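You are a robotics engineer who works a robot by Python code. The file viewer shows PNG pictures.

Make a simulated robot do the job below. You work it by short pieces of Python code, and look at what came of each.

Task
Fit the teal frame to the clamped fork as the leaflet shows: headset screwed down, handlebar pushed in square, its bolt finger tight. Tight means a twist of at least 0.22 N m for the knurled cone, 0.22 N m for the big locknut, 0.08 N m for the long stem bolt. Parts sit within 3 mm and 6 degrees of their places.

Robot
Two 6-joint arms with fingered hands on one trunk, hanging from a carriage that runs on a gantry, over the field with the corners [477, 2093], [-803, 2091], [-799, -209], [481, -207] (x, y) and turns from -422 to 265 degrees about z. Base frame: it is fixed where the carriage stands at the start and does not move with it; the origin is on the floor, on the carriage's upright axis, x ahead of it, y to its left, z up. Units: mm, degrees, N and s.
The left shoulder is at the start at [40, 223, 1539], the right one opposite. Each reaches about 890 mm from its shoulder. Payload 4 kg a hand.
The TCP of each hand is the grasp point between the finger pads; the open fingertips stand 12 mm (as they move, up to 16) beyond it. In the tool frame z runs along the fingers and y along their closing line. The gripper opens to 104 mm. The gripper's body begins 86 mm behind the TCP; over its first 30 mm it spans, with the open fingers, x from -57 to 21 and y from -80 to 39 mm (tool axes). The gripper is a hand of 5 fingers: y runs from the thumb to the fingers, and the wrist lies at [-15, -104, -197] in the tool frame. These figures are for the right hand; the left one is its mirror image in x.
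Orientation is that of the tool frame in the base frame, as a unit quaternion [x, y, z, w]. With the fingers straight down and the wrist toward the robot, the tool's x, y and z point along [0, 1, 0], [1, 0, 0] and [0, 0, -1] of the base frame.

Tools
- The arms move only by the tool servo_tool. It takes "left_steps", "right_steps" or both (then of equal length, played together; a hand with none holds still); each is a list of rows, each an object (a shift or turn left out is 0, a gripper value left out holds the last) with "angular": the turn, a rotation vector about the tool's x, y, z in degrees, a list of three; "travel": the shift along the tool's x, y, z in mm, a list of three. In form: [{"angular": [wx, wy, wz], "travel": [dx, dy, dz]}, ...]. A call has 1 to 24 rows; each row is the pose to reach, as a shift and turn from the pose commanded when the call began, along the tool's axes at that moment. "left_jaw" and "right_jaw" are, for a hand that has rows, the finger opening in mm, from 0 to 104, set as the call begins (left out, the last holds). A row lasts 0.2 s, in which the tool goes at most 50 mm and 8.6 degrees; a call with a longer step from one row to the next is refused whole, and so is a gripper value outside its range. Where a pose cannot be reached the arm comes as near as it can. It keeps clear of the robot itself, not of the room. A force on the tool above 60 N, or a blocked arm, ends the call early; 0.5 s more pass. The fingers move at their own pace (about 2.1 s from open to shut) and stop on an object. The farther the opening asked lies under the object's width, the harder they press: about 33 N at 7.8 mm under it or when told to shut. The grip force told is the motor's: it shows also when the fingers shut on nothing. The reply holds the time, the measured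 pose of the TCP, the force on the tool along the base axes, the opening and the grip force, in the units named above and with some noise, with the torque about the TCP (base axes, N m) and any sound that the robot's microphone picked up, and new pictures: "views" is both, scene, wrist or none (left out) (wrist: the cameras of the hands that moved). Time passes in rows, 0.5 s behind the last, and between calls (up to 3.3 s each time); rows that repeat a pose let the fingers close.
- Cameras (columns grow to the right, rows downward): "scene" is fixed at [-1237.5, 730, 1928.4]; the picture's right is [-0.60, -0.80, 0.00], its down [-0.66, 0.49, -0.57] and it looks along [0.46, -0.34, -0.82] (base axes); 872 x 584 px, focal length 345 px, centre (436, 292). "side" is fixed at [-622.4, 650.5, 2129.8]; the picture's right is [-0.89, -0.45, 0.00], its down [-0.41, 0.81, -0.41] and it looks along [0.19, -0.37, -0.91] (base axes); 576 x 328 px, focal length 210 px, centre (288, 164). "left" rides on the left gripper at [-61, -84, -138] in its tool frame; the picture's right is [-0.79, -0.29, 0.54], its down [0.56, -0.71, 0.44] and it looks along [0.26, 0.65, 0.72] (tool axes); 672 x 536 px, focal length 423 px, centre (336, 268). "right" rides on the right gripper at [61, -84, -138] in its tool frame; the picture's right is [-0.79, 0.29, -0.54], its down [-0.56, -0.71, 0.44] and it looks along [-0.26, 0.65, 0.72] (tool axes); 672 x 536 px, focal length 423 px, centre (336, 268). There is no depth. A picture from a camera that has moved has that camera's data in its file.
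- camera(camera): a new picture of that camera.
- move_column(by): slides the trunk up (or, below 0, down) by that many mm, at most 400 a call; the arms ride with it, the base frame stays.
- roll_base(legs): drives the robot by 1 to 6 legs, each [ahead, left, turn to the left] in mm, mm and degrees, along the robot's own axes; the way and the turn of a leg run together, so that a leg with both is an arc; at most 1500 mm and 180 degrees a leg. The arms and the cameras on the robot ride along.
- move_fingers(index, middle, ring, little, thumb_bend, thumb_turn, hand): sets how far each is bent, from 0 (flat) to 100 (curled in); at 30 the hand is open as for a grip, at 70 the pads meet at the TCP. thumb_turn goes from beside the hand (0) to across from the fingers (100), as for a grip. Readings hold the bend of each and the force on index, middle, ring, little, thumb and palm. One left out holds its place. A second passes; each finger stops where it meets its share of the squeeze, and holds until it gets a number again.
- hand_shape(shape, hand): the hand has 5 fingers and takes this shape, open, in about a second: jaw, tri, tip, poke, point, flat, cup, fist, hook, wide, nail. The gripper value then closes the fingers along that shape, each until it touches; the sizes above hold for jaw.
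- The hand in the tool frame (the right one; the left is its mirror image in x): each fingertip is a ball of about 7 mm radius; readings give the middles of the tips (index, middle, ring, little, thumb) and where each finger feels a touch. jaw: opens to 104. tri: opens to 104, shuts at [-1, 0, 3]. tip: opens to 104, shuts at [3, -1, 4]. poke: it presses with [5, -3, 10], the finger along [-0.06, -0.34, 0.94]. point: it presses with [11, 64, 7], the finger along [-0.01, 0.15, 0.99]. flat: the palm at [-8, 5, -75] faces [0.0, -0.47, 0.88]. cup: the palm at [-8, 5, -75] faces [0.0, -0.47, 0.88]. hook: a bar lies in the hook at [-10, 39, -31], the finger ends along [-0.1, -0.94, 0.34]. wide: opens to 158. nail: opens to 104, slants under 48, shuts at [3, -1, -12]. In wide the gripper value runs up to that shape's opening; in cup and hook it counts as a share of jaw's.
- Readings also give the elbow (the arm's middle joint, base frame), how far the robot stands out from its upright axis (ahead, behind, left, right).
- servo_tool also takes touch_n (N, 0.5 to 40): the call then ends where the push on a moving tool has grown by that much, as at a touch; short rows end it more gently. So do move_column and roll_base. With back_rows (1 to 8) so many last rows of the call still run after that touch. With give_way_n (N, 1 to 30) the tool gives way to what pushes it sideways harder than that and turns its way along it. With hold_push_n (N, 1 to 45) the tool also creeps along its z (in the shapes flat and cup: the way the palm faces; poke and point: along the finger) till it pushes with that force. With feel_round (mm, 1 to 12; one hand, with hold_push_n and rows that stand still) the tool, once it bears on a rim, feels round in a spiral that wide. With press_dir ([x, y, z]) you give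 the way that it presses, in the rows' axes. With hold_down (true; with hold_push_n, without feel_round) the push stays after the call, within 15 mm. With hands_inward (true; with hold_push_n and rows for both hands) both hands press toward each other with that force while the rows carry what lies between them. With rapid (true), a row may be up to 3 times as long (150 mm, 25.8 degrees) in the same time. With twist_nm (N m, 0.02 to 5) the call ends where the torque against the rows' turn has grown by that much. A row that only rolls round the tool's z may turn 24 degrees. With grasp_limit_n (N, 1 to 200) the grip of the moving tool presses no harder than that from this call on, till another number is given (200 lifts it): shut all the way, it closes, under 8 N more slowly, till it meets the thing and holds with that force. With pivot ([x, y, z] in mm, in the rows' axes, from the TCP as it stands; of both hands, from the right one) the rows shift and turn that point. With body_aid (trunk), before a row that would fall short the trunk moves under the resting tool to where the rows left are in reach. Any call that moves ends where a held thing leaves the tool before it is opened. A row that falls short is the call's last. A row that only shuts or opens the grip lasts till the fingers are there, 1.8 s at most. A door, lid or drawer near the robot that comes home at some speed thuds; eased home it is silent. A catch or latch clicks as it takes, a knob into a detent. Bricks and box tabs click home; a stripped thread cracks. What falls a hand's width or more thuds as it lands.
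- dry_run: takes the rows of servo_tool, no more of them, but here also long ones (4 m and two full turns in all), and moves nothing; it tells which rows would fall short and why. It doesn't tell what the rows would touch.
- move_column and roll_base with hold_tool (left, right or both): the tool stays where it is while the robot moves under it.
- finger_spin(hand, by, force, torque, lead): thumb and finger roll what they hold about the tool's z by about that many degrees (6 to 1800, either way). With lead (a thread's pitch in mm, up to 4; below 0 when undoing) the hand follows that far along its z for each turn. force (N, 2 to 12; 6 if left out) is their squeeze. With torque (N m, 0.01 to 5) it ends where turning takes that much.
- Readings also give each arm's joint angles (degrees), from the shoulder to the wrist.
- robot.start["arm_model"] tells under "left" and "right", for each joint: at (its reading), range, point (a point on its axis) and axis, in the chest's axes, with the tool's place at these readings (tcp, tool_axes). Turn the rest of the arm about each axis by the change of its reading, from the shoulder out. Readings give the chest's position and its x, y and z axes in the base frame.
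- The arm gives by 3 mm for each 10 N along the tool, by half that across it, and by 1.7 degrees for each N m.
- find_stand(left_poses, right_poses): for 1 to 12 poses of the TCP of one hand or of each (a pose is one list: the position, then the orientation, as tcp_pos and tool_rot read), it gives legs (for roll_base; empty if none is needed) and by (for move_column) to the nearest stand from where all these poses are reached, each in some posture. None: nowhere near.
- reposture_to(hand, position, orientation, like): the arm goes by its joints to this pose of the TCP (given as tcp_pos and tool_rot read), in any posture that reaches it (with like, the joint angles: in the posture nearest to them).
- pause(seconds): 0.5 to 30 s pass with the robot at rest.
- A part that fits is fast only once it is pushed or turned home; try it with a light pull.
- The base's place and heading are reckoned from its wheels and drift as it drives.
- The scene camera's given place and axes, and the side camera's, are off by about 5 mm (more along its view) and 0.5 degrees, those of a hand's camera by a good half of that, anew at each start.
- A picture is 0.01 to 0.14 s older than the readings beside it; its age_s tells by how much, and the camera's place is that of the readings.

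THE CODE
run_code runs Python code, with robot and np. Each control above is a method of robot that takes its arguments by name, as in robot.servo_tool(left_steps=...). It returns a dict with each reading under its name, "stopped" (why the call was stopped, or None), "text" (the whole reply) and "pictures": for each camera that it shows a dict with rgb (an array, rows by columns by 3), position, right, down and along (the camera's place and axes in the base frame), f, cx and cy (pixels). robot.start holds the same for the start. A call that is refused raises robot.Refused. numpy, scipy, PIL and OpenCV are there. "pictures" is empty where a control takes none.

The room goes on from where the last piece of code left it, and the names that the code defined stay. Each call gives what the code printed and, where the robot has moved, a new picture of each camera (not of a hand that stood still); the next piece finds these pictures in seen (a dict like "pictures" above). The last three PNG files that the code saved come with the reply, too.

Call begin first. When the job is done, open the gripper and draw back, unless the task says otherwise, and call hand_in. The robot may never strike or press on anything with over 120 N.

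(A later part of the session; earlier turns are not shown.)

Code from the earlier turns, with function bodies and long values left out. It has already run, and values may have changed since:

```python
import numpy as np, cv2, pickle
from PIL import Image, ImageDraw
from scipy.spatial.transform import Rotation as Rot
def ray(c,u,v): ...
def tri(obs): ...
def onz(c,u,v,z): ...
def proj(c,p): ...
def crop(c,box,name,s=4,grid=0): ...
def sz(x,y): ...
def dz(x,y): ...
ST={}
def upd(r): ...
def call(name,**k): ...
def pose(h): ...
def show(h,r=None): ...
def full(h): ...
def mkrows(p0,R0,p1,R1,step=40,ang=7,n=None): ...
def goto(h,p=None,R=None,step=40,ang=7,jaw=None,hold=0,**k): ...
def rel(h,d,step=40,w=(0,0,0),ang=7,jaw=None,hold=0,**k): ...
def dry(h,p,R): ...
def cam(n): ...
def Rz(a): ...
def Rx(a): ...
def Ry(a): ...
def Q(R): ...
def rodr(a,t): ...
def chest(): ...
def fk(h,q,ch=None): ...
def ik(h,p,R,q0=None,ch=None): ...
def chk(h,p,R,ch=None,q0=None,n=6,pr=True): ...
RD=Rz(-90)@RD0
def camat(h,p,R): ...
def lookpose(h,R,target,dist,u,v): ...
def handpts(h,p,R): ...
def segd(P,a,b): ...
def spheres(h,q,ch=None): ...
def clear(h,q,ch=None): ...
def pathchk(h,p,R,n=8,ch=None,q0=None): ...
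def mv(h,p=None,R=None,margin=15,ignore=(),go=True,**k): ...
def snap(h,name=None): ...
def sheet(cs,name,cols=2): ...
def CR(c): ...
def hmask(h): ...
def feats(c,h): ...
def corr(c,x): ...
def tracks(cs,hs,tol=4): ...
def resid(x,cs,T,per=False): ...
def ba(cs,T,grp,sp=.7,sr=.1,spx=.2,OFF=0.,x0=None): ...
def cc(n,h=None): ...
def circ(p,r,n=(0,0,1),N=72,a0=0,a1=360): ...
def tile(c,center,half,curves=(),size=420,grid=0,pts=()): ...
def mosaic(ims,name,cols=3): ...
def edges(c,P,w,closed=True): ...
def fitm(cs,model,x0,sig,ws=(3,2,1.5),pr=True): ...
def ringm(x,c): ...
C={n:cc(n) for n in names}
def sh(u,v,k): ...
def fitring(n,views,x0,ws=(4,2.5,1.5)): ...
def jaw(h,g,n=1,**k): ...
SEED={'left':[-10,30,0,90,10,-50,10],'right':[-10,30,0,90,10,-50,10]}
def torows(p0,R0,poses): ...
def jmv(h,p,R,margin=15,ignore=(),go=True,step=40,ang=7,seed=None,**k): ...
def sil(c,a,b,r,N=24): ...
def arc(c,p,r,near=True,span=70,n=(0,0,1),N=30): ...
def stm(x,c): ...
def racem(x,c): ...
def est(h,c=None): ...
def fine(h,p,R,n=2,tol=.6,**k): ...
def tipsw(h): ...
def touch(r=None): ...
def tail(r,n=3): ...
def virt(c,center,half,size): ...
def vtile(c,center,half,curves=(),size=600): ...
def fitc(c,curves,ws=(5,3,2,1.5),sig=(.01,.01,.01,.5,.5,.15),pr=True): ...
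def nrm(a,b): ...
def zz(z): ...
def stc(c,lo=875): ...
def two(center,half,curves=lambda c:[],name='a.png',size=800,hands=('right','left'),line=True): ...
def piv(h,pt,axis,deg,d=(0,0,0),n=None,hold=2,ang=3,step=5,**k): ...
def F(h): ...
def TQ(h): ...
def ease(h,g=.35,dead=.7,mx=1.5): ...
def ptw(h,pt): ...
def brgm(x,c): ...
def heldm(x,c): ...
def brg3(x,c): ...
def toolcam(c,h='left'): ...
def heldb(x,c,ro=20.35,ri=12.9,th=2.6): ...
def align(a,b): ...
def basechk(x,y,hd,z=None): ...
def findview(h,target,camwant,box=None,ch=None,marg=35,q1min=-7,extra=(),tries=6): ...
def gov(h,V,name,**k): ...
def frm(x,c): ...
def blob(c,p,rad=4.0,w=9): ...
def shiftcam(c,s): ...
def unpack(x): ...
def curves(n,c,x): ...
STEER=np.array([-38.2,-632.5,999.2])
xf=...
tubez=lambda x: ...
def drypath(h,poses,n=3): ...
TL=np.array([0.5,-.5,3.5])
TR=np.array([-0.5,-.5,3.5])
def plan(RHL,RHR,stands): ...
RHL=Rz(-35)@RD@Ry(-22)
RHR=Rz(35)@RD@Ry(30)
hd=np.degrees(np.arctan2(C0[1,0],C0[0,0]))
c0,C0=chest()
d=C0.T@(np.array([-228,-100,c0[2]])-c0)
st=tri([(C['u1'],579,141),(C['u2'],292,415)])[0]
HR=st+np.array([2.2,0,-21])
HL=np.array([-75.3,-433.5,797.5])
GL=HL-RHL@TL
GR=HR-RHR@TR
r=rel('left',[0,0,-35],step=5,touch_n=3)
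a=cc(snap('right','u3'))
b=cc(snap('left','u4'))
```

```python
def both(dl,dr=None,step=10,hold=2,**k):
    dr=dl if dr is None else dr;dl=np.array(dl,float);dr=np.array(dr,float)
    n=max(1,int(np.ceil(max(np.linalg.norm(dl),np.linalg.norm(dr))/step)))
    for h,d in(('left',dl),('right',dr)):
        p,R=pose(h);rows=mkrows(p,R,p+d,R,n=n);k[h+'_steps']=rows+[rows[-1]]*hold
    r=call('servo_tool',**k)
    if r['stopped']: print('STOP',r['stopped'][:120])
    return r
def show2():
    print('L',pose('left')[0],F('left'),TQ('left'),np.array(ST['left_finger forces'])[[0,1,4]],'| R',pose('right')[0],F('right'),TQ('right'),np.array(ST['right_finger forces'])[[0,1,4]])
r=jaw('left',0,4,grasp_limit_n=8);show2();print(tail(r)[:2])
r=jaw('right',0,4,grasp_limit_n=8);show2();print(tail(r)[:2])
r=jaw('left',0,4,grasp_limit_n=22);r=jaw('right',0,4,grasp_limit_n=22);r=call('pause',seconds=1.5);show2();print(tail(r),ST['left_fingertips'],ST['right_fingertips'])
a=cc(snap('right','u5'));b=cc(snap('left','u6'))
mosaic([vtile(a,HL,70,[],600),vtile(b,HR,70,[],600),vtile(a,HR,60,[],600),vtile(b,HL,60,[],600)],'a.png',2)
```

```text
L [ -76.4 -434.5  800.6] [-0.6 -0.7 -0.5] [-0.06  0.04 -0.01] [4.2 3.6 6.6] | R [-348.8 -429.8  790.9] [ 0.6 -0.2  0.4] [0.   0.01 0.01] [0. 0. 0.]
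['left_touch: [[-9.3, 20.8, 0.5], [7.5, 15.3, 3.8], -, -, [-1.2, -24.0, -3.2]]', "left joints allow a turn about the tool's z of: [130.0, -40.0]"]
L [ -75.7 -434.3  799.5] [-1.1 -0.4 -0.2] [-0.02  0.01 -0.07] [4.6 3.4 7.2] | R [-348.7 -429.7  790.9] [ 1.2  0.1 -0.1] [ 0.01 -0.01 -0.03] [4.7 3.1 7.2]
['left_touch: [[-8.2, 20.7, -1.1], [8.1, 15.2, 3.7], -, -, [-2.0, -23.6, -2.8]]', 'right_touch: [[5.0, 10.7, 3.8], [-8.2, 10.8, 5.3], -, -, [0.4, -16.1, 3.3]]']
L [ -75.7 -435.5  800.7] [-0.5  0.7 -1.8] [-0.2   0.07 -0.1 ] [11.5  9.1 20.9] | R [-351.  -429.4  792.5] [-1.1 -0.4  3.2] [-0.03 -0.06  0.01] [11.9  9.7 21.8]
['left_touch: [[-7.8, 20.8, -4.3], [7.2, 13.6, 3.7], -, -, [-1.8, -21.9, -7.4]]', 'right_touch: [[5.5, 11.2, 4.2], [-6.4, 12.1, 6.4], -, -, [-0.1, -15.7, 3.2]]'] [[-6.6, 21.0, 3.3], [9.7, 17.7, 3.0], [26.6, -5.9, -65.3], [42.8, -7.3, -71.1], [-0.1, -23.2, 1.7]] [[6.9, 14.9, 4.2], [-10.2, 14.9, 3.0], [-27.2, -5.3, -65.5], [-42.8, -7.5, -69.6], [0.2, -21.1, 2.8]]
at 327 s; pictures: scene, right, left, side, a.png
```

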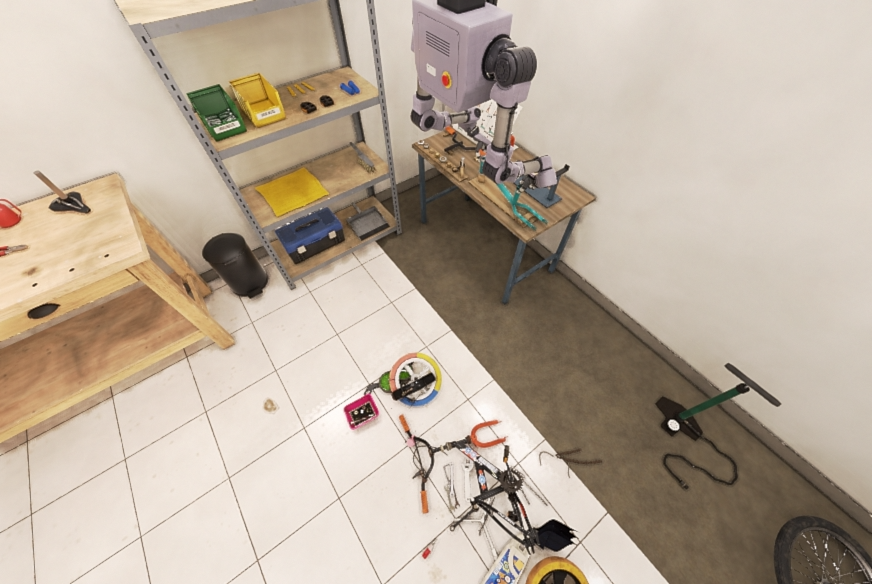

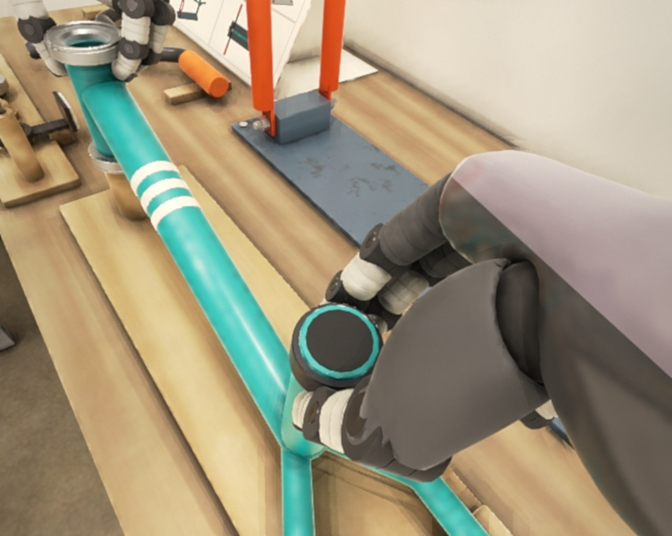

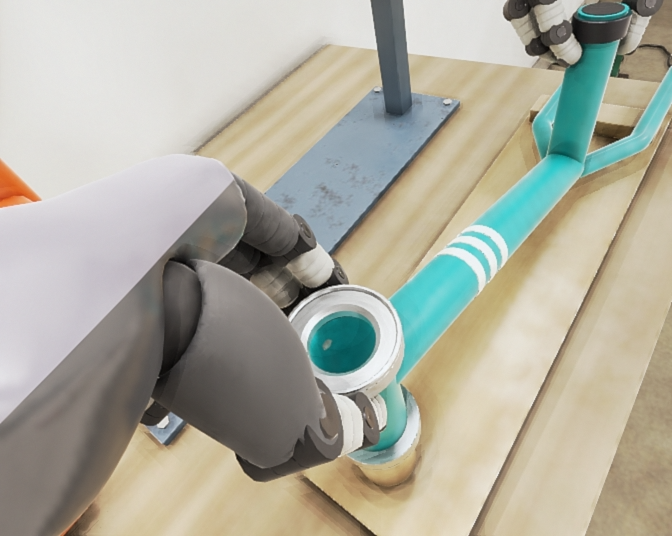

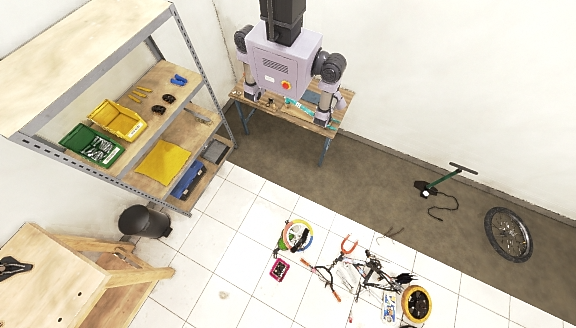

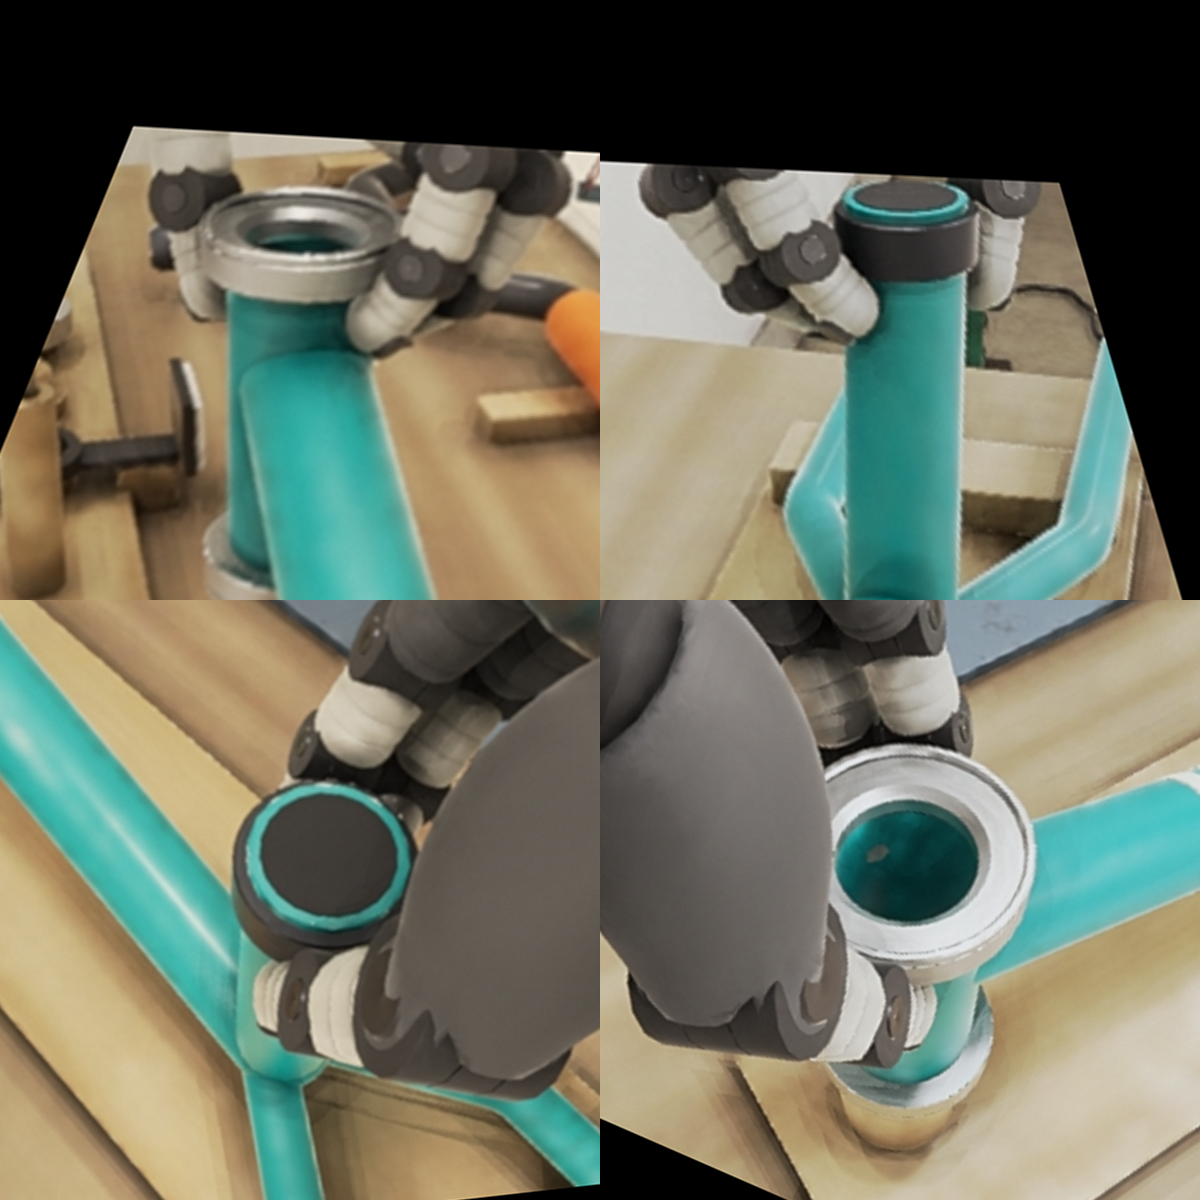

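```python
r=both([0,0,2],[0,0,6],step=2);show2()
for i in range(4):
    r=both([0,0,8 if i<3 else 25],step=4,touch_n=12);show2()
    if r['stopped']:break
r=call('pause',seconds=1.5);show2()
a=cc(snap('right','u7'));b=cc(snap('left','u8'));dz_=pose('left')[0][2]-GL[2]
mosaic([vtile(a,HL+[0,0,dz_-40],90,[],700),vtile(b,HL+[0,0,dz_-40],90,[],700)],'a.png',2)
```

```text
L [ -74.3 -434.6  803.8] [ 2.   0.8 -1.9] [-0.09  0.02 -0.12] [10.8  8.7 21.1] | R [-349.1 -431.   794. ] [-1.8  0.  -6.3] [ 0.02  0.   -0.02] [10.2  9.5 20.8]
L [ -76.3 -434.5  810.9] [ 3.5  0.  -1.6] [-0.11  0.02 -0.13] [10.5  9.  20.4] | R [-350.2 -429.4  804.5] [-1.9 -1.3 -6.4] [-0.05 -0.03  0.04] [11.   9.3 20.9]
L [ -74.6 -434.2  817.9] [ 1.   0.9 -1.7] [-0.06  0.04 -0.12] [11.   7.8 20. ] | R [-349.4 -430.9  814. ] [-1.6  0.4 -6.6] [0.01 0.03 0.03] [11.8  9.1 20.9]
L [ -76.3 -436.   827.5] [ 0.6 -0.6 -1.4] [-0.03  0.01 -0.13] [11.1  7.8 19.6] | R [-350.9 -431.3  821.9] [ 0.1 -0.4 -7. ] [ 0.   -0.02  0.02] [12.2  9.1 20.8]
L [ -76.  -435.5  853.2] [ 3.5  0.3 -3.1] [-0.03 -0.02 -0.06] [11.   8.7 20.7] | R [-350.8 -430.   848.4] [-2.4 -0.8 -7. ] [0.02 0.   0.03] [11.6  9.5 21.5]
L [ -76.  -435.4  853.3] [ 2.4  0.4 -1.2] [-0.03 -0.02 -0.04] [11.   8.7 20.7] | R [-350.8 -429.9  848.4] [-2.9 -0.8 -6. ] [-0.02  0.06  0.02] [11.4  9.4 21.4]
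at 335 s; pictures: scene, right, left, side, a.png
```

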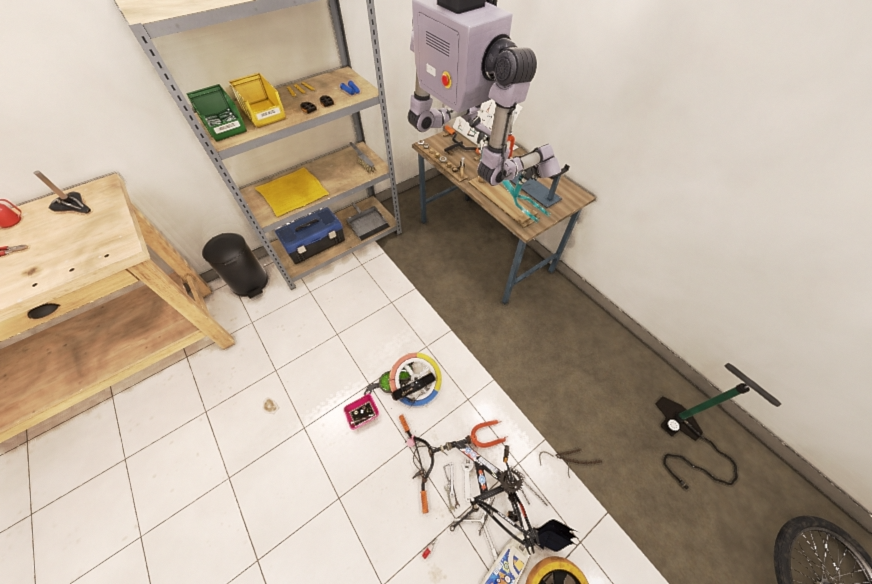

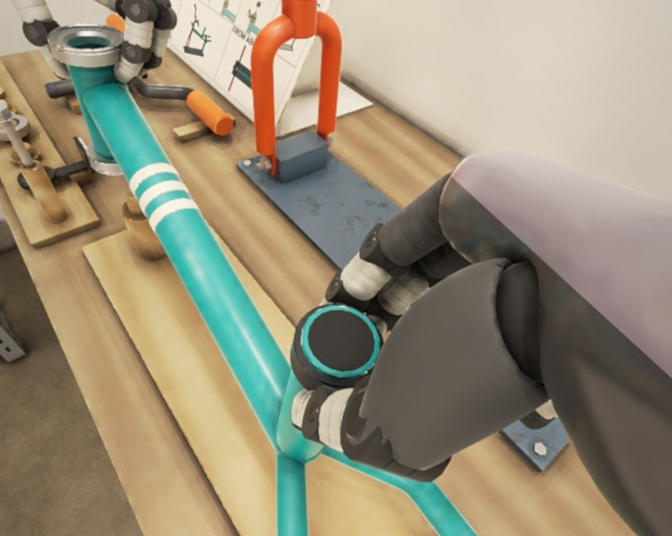

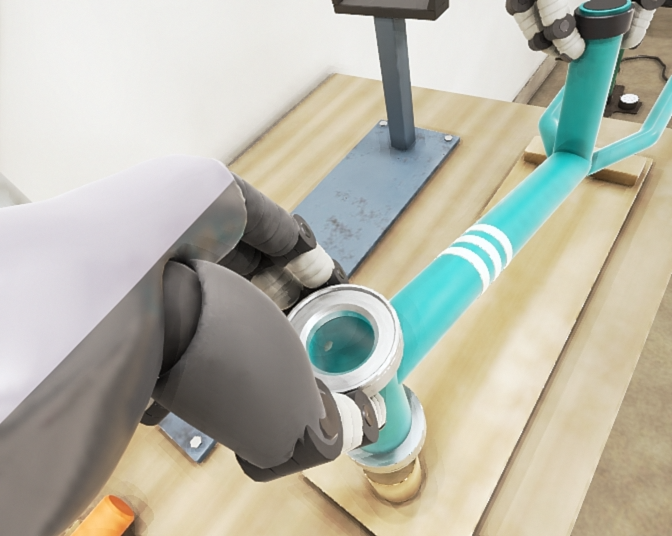

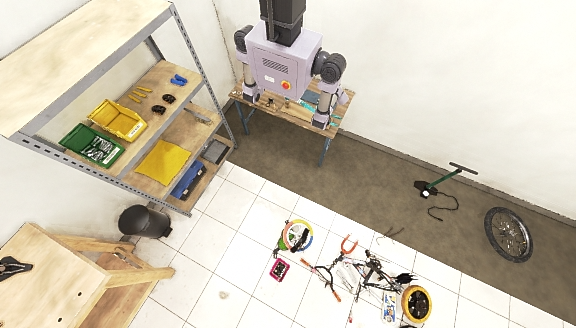

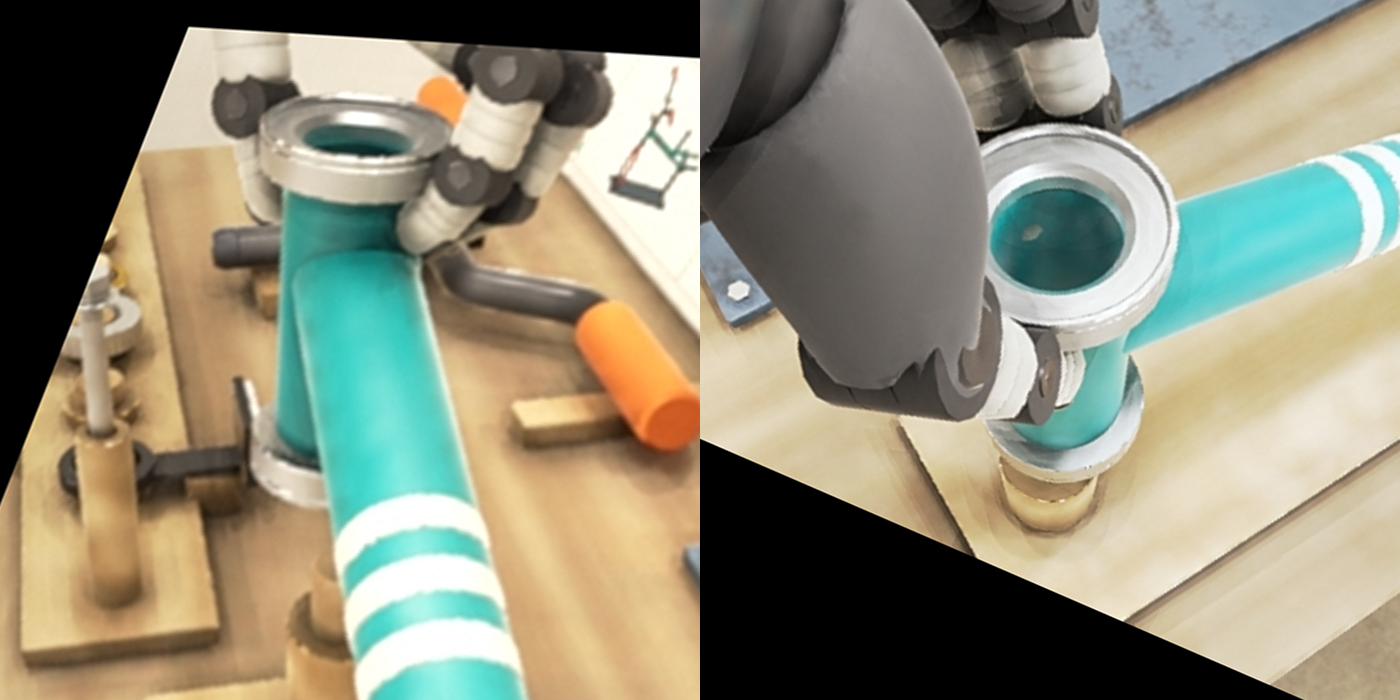

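```python
def fmodel(pp,c,m):
    R=Rot.from_rotvec(pp[3:6],degrees=True).as_matrix();o=pp[:3];W=lambda *v:o+R@np.array(v,float);ax=R[:,2]
    H,ro,ri,z1,z2,rt,sx1,sx2,sz2,rs,rc,sy,sz,rr=m;h=c['hand'];out=[]
    out+=sil(c,W(-45,0,z1),W(-235,0,z2),rt,40)
    out+=[arc(c,W(0,0,H),ro,False,60,n=ax,N=20),arc(c,W(0,0,H-2.5),ri,True,60,n=ax,N=20)]
    sa=W(sx2,0,sz2)-W(sx1,0,0)
    if h=='left':
        out+=sil(c,W(sx1,0,5),W(sx1+(sx2-sx1)*.6,0,sz2*.6),rs,20)+[arc(c,W(0,0,2),ro,True,55,n=ax,N=20)]+sil(c,W(-345,sy,sz),W(-400,sy,sz),rr,10)
    else:
        out+=[circ(W(sx2,0,sz2),rc,sa,N=30)]+sil(c,W(-345,sy,sz),W(-360,sy,sz),rr,4)+[sil(c,W(0,0,14),W(0,0,55),17,12)[0]]
    return out
for n in('u3','u4','u5','u6','u7','u8'):C[n]=cc(n)
m0=np.array([92,23.4,13.5,46.8,-12.6,15.1,-266,-276.5,89,14,12,40.7,-19,8.])
cs=[C[n] for n in('u1','u2','u3','u4')]
xm=fitm(cs,lambda x,c:fmodel(x[:6],c,x[6:]),np.r_[-75.3,-433.6,720,0,0,-.9,m0],np.r_[3,3,.5,.15,.15,2,[3]*14],(5,3,2,1.5))
def over(c,curves,s=1.4):
    im=crop(c,(0,0,672,536),None,s);d=ImageDraw.Draw(im)
    for P in curves:
        for a_,b_ in (proj(c,P)+.5)*s:d.ellipse([a_-1,b_-1,a_+1,b_+1],fill=(255,0,0))
    return im
MF=xm[6:]
pp=fitm([C['u7'],C['u8']],lambda x,c:fmodel(x,c,MF),[-75.3,-430,774,3,0,-.9],[5,5,5,3,3,3],(8,5,3,2,1.5))
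mosaic([over(C[n],fmodel(xm[:6],C[n],MF)) for n in('u3','u4')]+[over(C[n],fmodel(pp,C[n],MF)) for n in('u7','u8')],'a.png',2)
```

```text
fit [ -75.9  -434.19  707.56    0.05    0.43   -1.28  104.68   22.65   13.1    53.83   -6.78   15.37 -269.78 -278.77  100.06   13.7    12.26   37.86  -42.61
    9.08] res 0.25 697
fit [ -76.53 -430.31  765.89    2.25    0.25   -1.3 ] res 0.26 329
at 335 s; pictures: a.png
```

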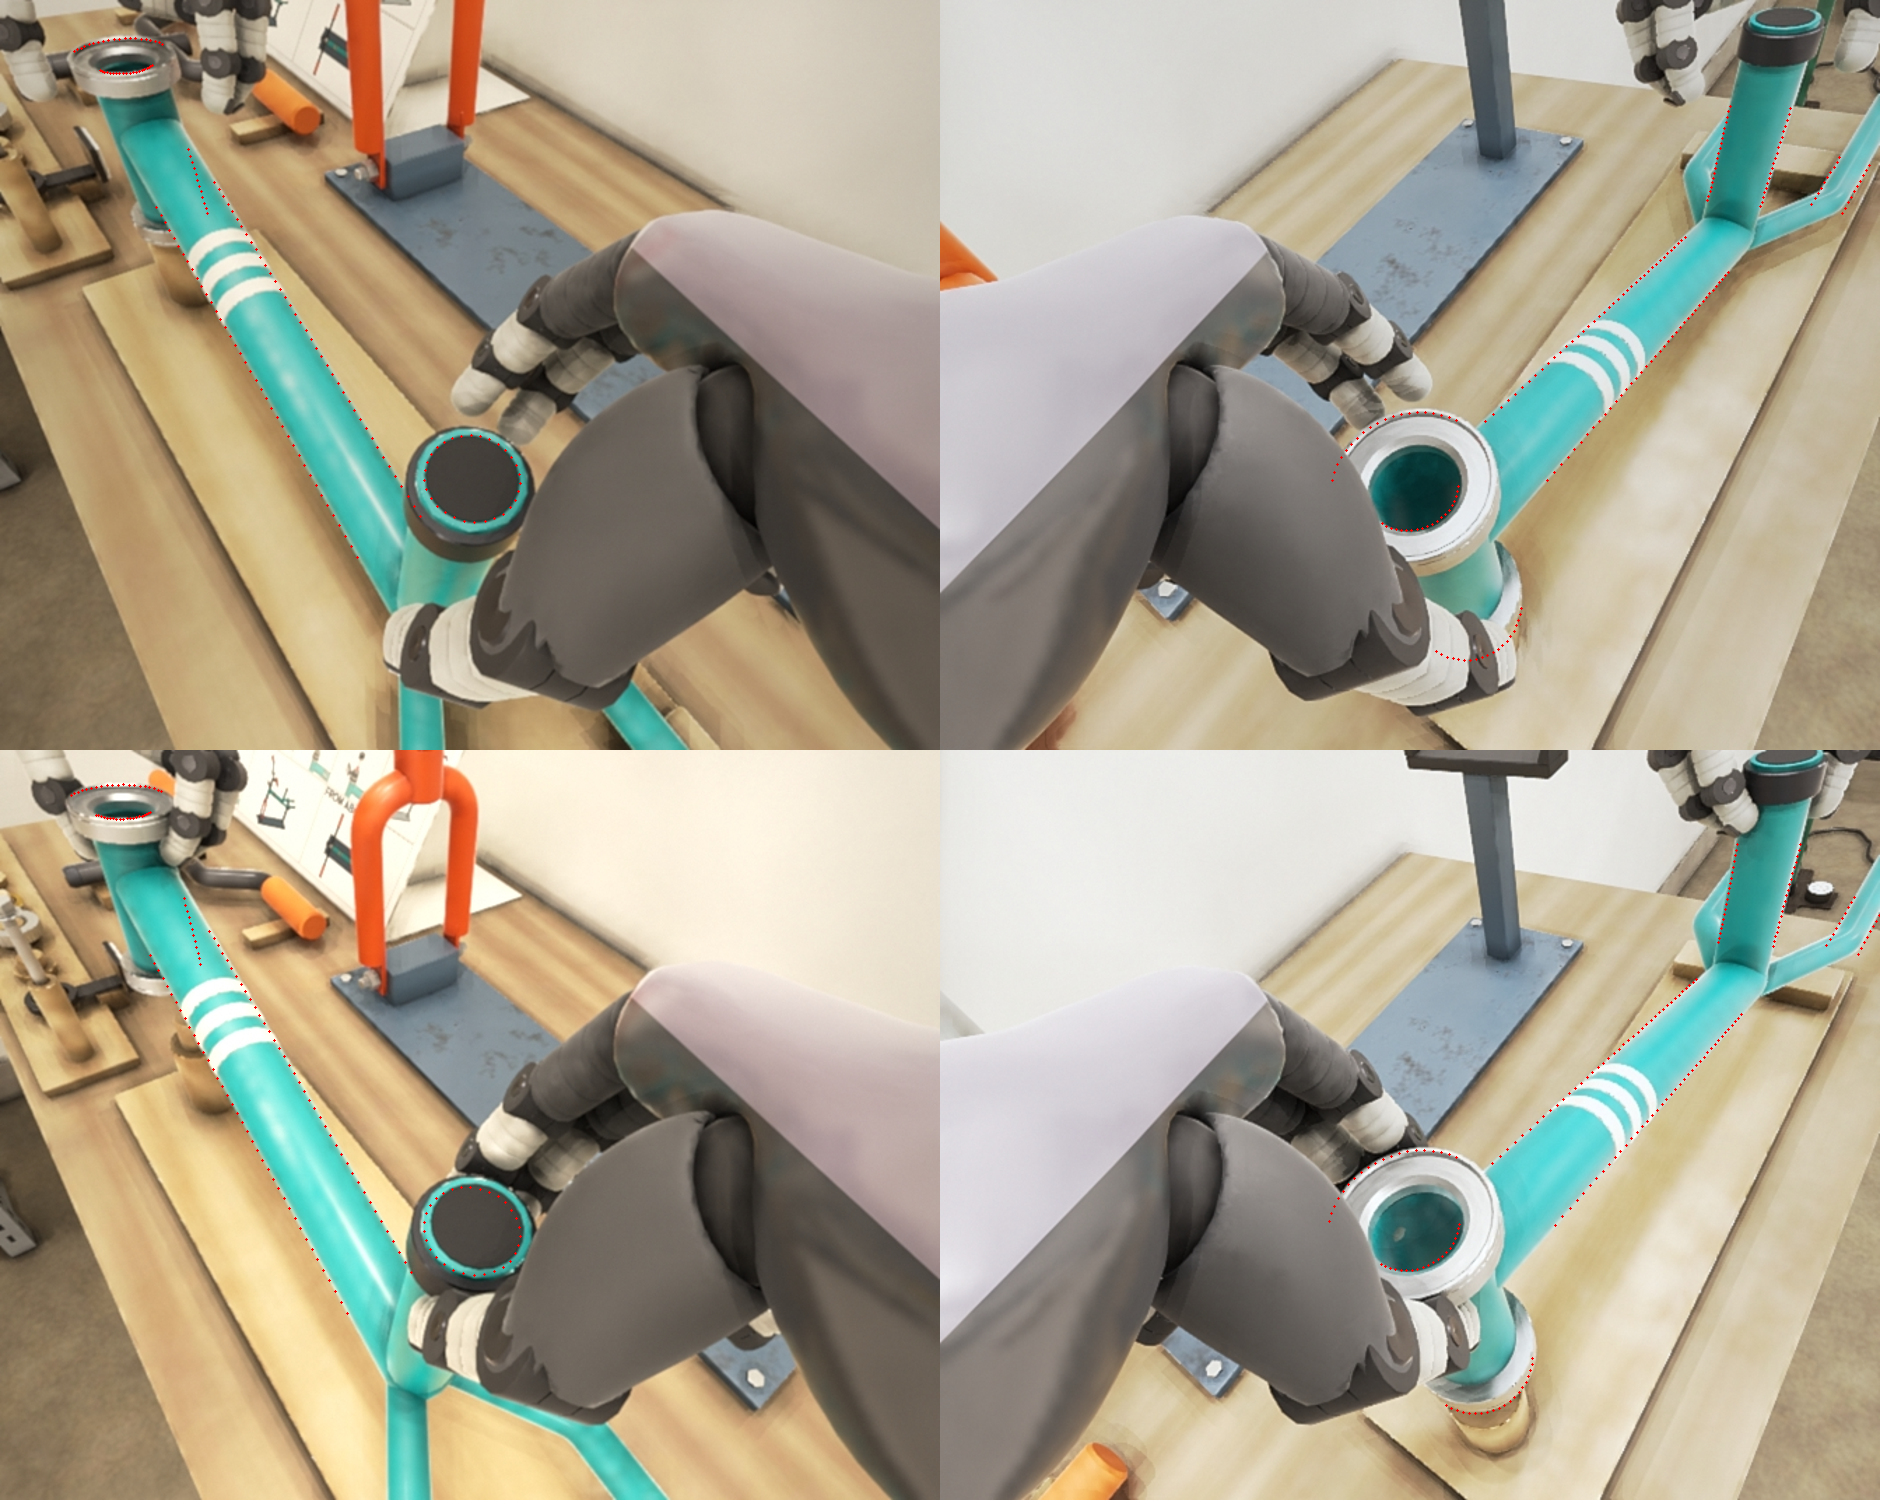

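```python
def fmodel(pp,c,m):
    R=Rot.from_rotvec(pp[3:6],degrees=True).as_matrix();o=pp[:3];W=lambda *v:o+R@np.array(v,float);ax=R[:,2]
    H,ro,ri,z1,z2,rt,sx1,sx2,sz2,rs,rc,sy,sz,rr=m;H=92;h=c['hand'];out=[]
    out+=sil(c,W(-45,0,z1),W(-235,0,z2),rt,40)
    out+=[arc(c,W(0,0,H-2.5),ri,True,60,n=ax,N=20),arc(c,W(0,0,H),ro,False,40,n=ax,N=14)]
    sa=W(sx2,0,sz2)-W(sx1,0,0)
    if h=='left':
        out+=sil(c,W(sx1,0,5),W(sx1+(sx2-sx1)*.6,0,sz2*.6),rs,20)+sil(c,W(-345,sy,sz),W(-400,sy,sz),rr,10)+[circ(W(0,0,4),23.4,ax,20,100,170)]
    else:
        out+=[circ(W(sx2,0,sz2),rc,sa,N=30)]+[sil(c,W(0,0,14),W(0,0,75),17,16)[1]]
    return out
m0=np.array([92,23.4,13.5,46.8,-12.6,15.1,-268,-277,88,14,12,40,-25,9.])
xm=fitm(cs,lambda x,c:fmodel(x[:6],c,x[6:]),np.r_[-75.9,-434,720,0,0,-1.2,m0],np.r_[3,3,3,.03,.03,2,[3]*14],(5,3,2,1.5));MF=xm[6:]
pp=fitm([C['u7'],C['u8']],lambda x,c:fmodel(x,c,MF),[-76.5,-430,778,2.5,0,-1.3],[5,5,5,3,3,3],(6,4,2,1.5))
mosaic([over(C[n],fmodel(xm[:6],C[n],MF)) for n in('u3','u4')]+[over(C[n],fmodel(pp,C[n],MF)) for n in('u7','u8')],'a.png',2)
```

```text
fit [ -76.26 -434.48  720.6    -0.      0.55   -1.39   92.     22.02   13.44   40.    -19.93   15.38 -268.94 -278.86   87.07   13.7    12.16   37.77  -54.36
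    9.04] res 0.25 707
fit [ -77.19 -430.59  778.67    2.2     0.43   -1.3 ] res 0.3 343
at 335 s; pictures: a.png
```

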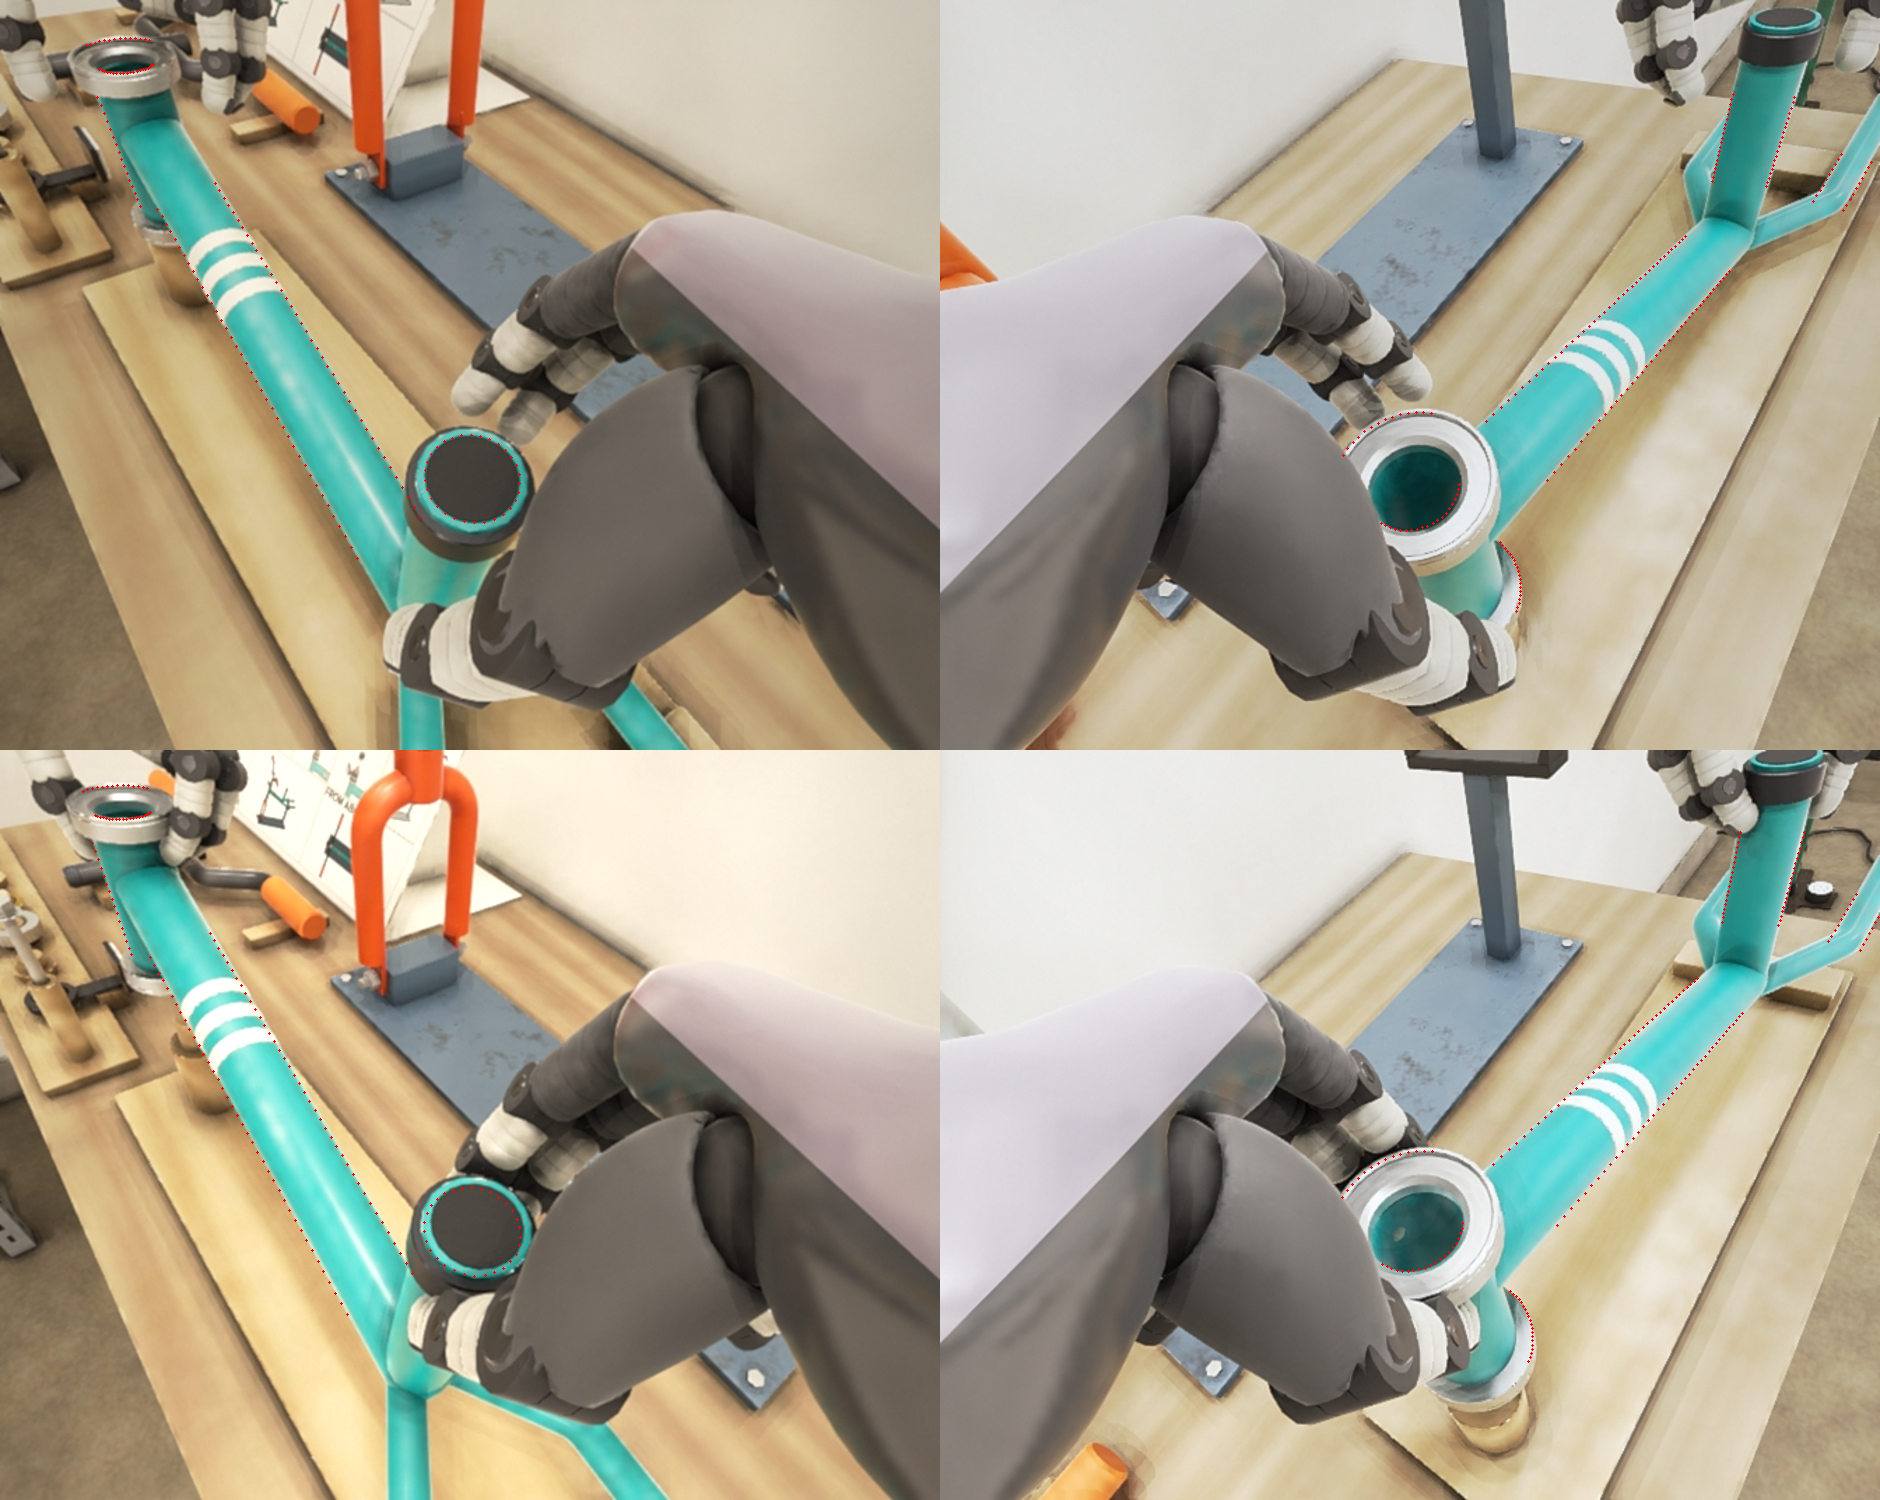

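```python
def rigid(d,w=(0,0,0),c=None,step=10,hold=2,dry_=False,adj=None,**k):
    d=np.array(d,float);w=np.array(w,float);n=max(1,int(np.ceil(np.linalg.norm(d)/step)),int(np.ceil(np.linalg.norm(w)/1.)))
    for h,sg in(('left',1),('right',-1)):
        p,R=pose(h);c_=p if c is None else np.array(c);poses=[]
        for i in range(1,n+1):
            A=Rot.from_rotvec(w*i/n,degrees=True).as_matrix();poses.append((c_+A@(p-c_)+d*i/n+(0 if adj is None else sg*np.array(adj)*i/n),A@R))
        k[h+'_steps']=torows(p,R,poses+[poses[-1]]*hold)
    if dry_: return robot.dry_run(**{a:k[a] for a in k if 'steps' in a})['text']
    r=call('servo_tool',**k)
    if r['stopped']: print('STOP',r['stopped'][:120])
    return r
def intern():
    f=(F('left')-F('right'))[0]/2
    return np.array([np.clip(f*.12,-.8,.8) if abs(f)>1.5 else 0,0,0])
def gorigid(d,w=(0,0,0),c=None,**k):
    t=rigid(d,w,c,dry_=True,step=k.get('step',10))
    if 'short' in t: print(t);raise RuntimeError('short')
    r=rigid(d,w,c,adj=intern(),**k);show2();return r
FP=pp.copy()
gorigid([0,0,10],[-2.2,0.1,1.3],FP[:3])
for d in[(0,-20,60),(0,-30,70),(0,-15,55),(0,-15,50)]:
    r=gorigid(d,step=12)
    if r['stopped']:break
FP[:3]+=[0,-80,245];FP[3:]=[0,.5,0]
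a=cc(snap('right','v1'));b=cc(snap('left','v2'))
FP=fitm([a,b],lambda x,c:fmodel(x,c,MF),FP,[5,5,5,3,3,3],(8,6,4,2,1.5))
mosaic([over(c,fmodel(FP,c,MF)+stc(c,885)) for c in(a,b)],'a.png',2)
```

```text
L [ -75.2 -432.4  862.8] [ 2.1  0.3 -2.5] [ 0.   -0.06 -0.08] [11.3  8.4 20. ] | R [-349.3 -434.3  856.9] [-1.3  0.2 -7. ] [ 0.01 -0.01  0.04] [11.7  9.4 21.1]
L [ -75.5 -450.9  922.6] [-0.5  0.  -2.6] [-0.01 -0.06 -0.08] [11.2  8.3 19.3] | R [-350.5 -453.6  916.8] [-0.5  0.1 -6.4] [-0.03 -0.02  0.06] [12.   9.6 20.8]
L [ -74.6 -482.   990.8] [ 0.2  0.8 -2.7] [-0.01 -0.1  -0.13] [11.   8.3 19. ] | R [-350.3 -482.2  988.3] [ 0.6  0.5 -5.8] [-0.01  0.03 -0.01] [11.9 10.  20.6]
L [ -73.9 -496.8 1046.2] [ 0.2  1.1 -2.3] [-0.01 -0.12 -0.1 ] [11.   8.  18.7] | R [-349.4 -497.6 1042.8] [ 0.9 -1.1 -6. ] [-0.02 -0.02  0.01] [11.9 10.  20.5]
L [ -74.4 -511.4 1097.9] [-2.4  0.4 -2.6] [ 0.   -0.12 -0.14] [11.5  8.2 17.9] | R [-351.7 -513.7 1091.2] [ 3.5 -0.6 -5.1] [-0.04 -0.05  0.03] [12.5 10.3 20.3]
fit [ -75.32 -509.34 1024.14    0.53    0.07    0.29] res 0.45 341
at 343 s; pictures: scene, right, left, side, a.png
```

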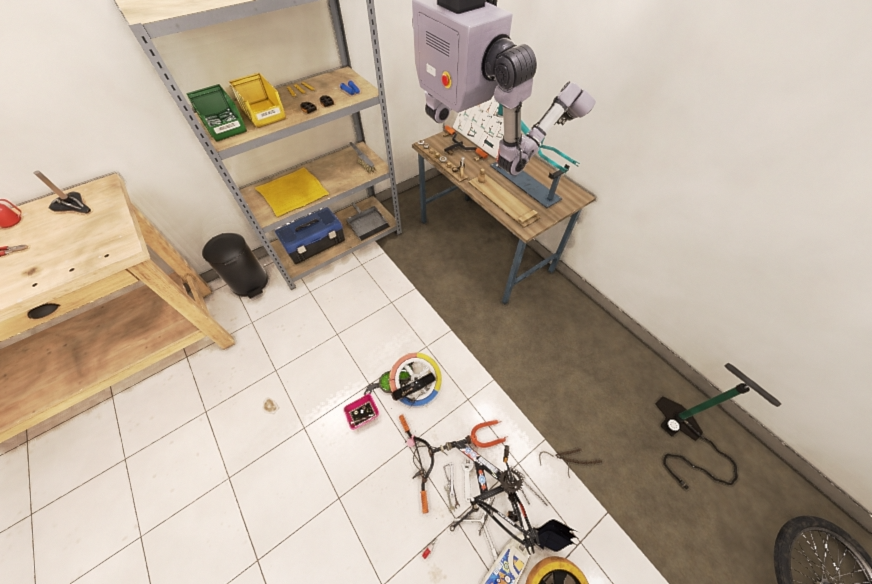

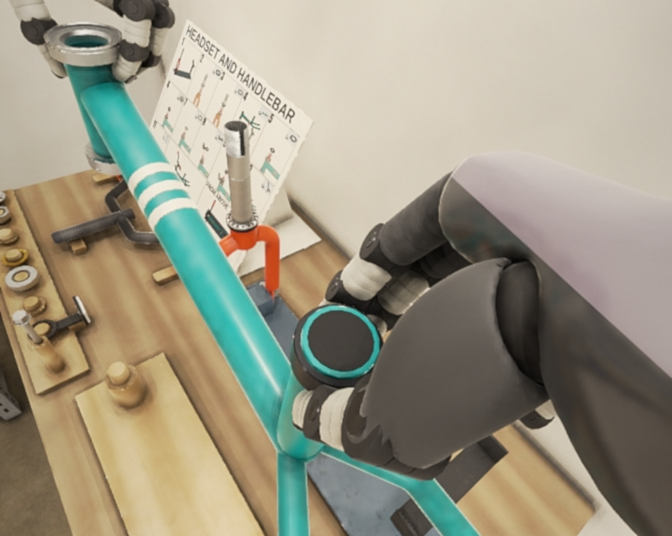

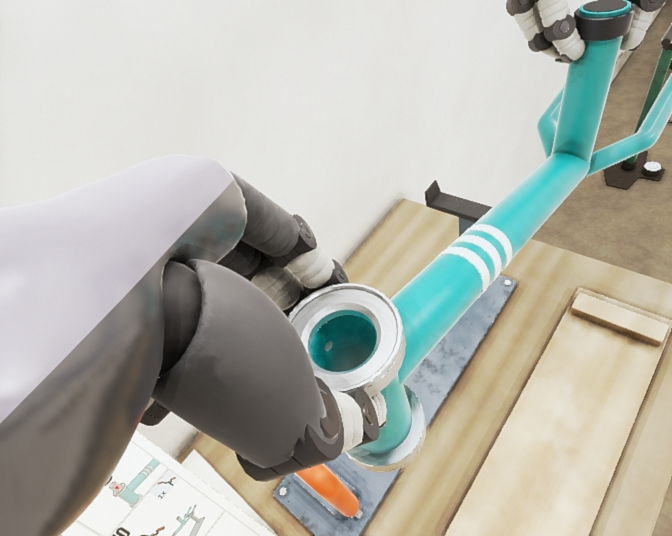

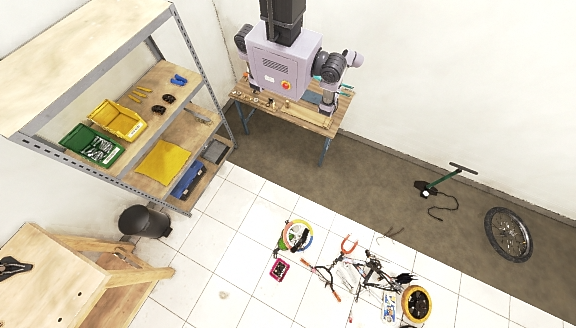

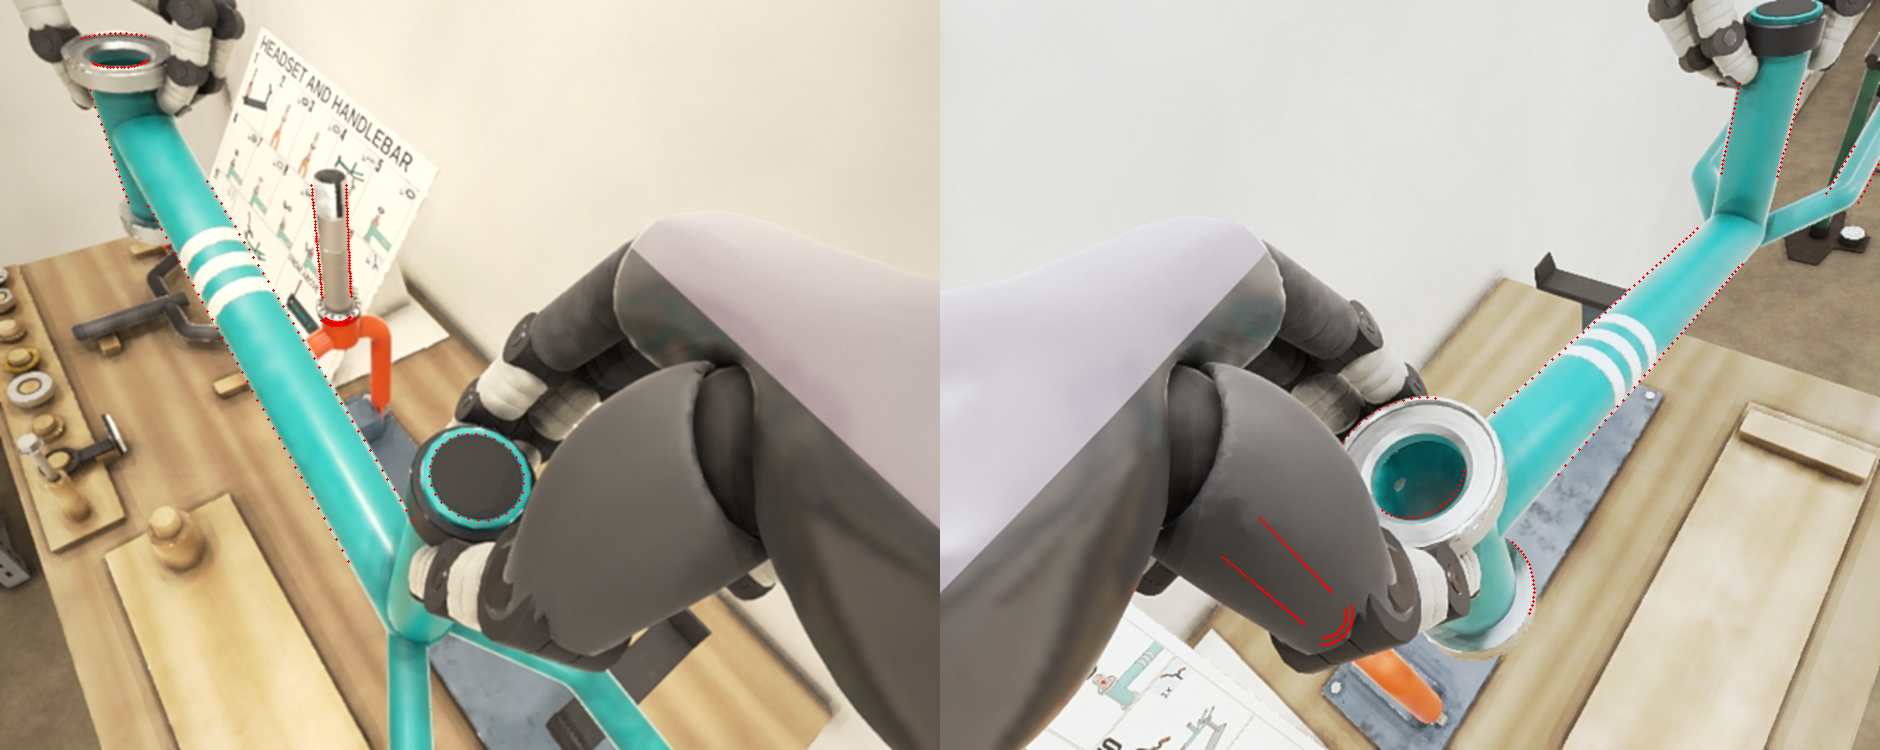

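```python
tgt=np.array([STEER[0]-.9,STEER[1],1022.]);d=tgt-FP[:3]
gorigid(d*.5,np.array([0,.5,0])-FP[3:],FP[:3],step=12);gorigid(d*.5,step=10)
FP=np.r_[tgt,0,.5,0]
def lookframe(FP,zc=1010,half=60):
    a=cc(snap('right'));b=cc(snap('left'))
    FP=fitm([a,b],lambda x,c:fmodel(x,c,MF),FP,[5,5,5,3,3,3],(6,4,2,1.5))
    R=Rot.from_rotvec(FP[3:],degrees=True).as_matrix()
    mosaic([vtile(c,zz(zc),h_,stc(c,885)[:2]+[circ(FP[:3]+[.9,0,2],23.4,R[:,2])],800) for c,h_ in((a,half*1.5),(b,half))],'a.png',2)
    return FP,a,b
FP,a,b=lookframe(FP)
```

```text
L [ -56.8 -572.7 1096.2] [-1.3  1.5 -2.3] [ 0.04 -0.11 -0.15] [11.4  7.9 17.8] | R [-332.5 -571.  1093.3] [ 1.6 -1.1 -4.8] [-0.04  0.01  0.  ] [12.5 10.3 20.5]
L [ -38.1 -633.3 1095.9] [ 0.4  1.3 -2.7] [ 0.08 -0.15 -0.05] [10.4  8.7 18.4] | R [-314.5 -632.8 1092.4] [ 0.3  0.  -6.1] [-0.07 -0.01 -0.01] [11.8 10.4 21.1]
fit [ -40.39 -632.67 1020.67    0.16    0.48   -0.08] res 0.26 339
at 347 s; pictures: scene, right, left, side, a.png
```

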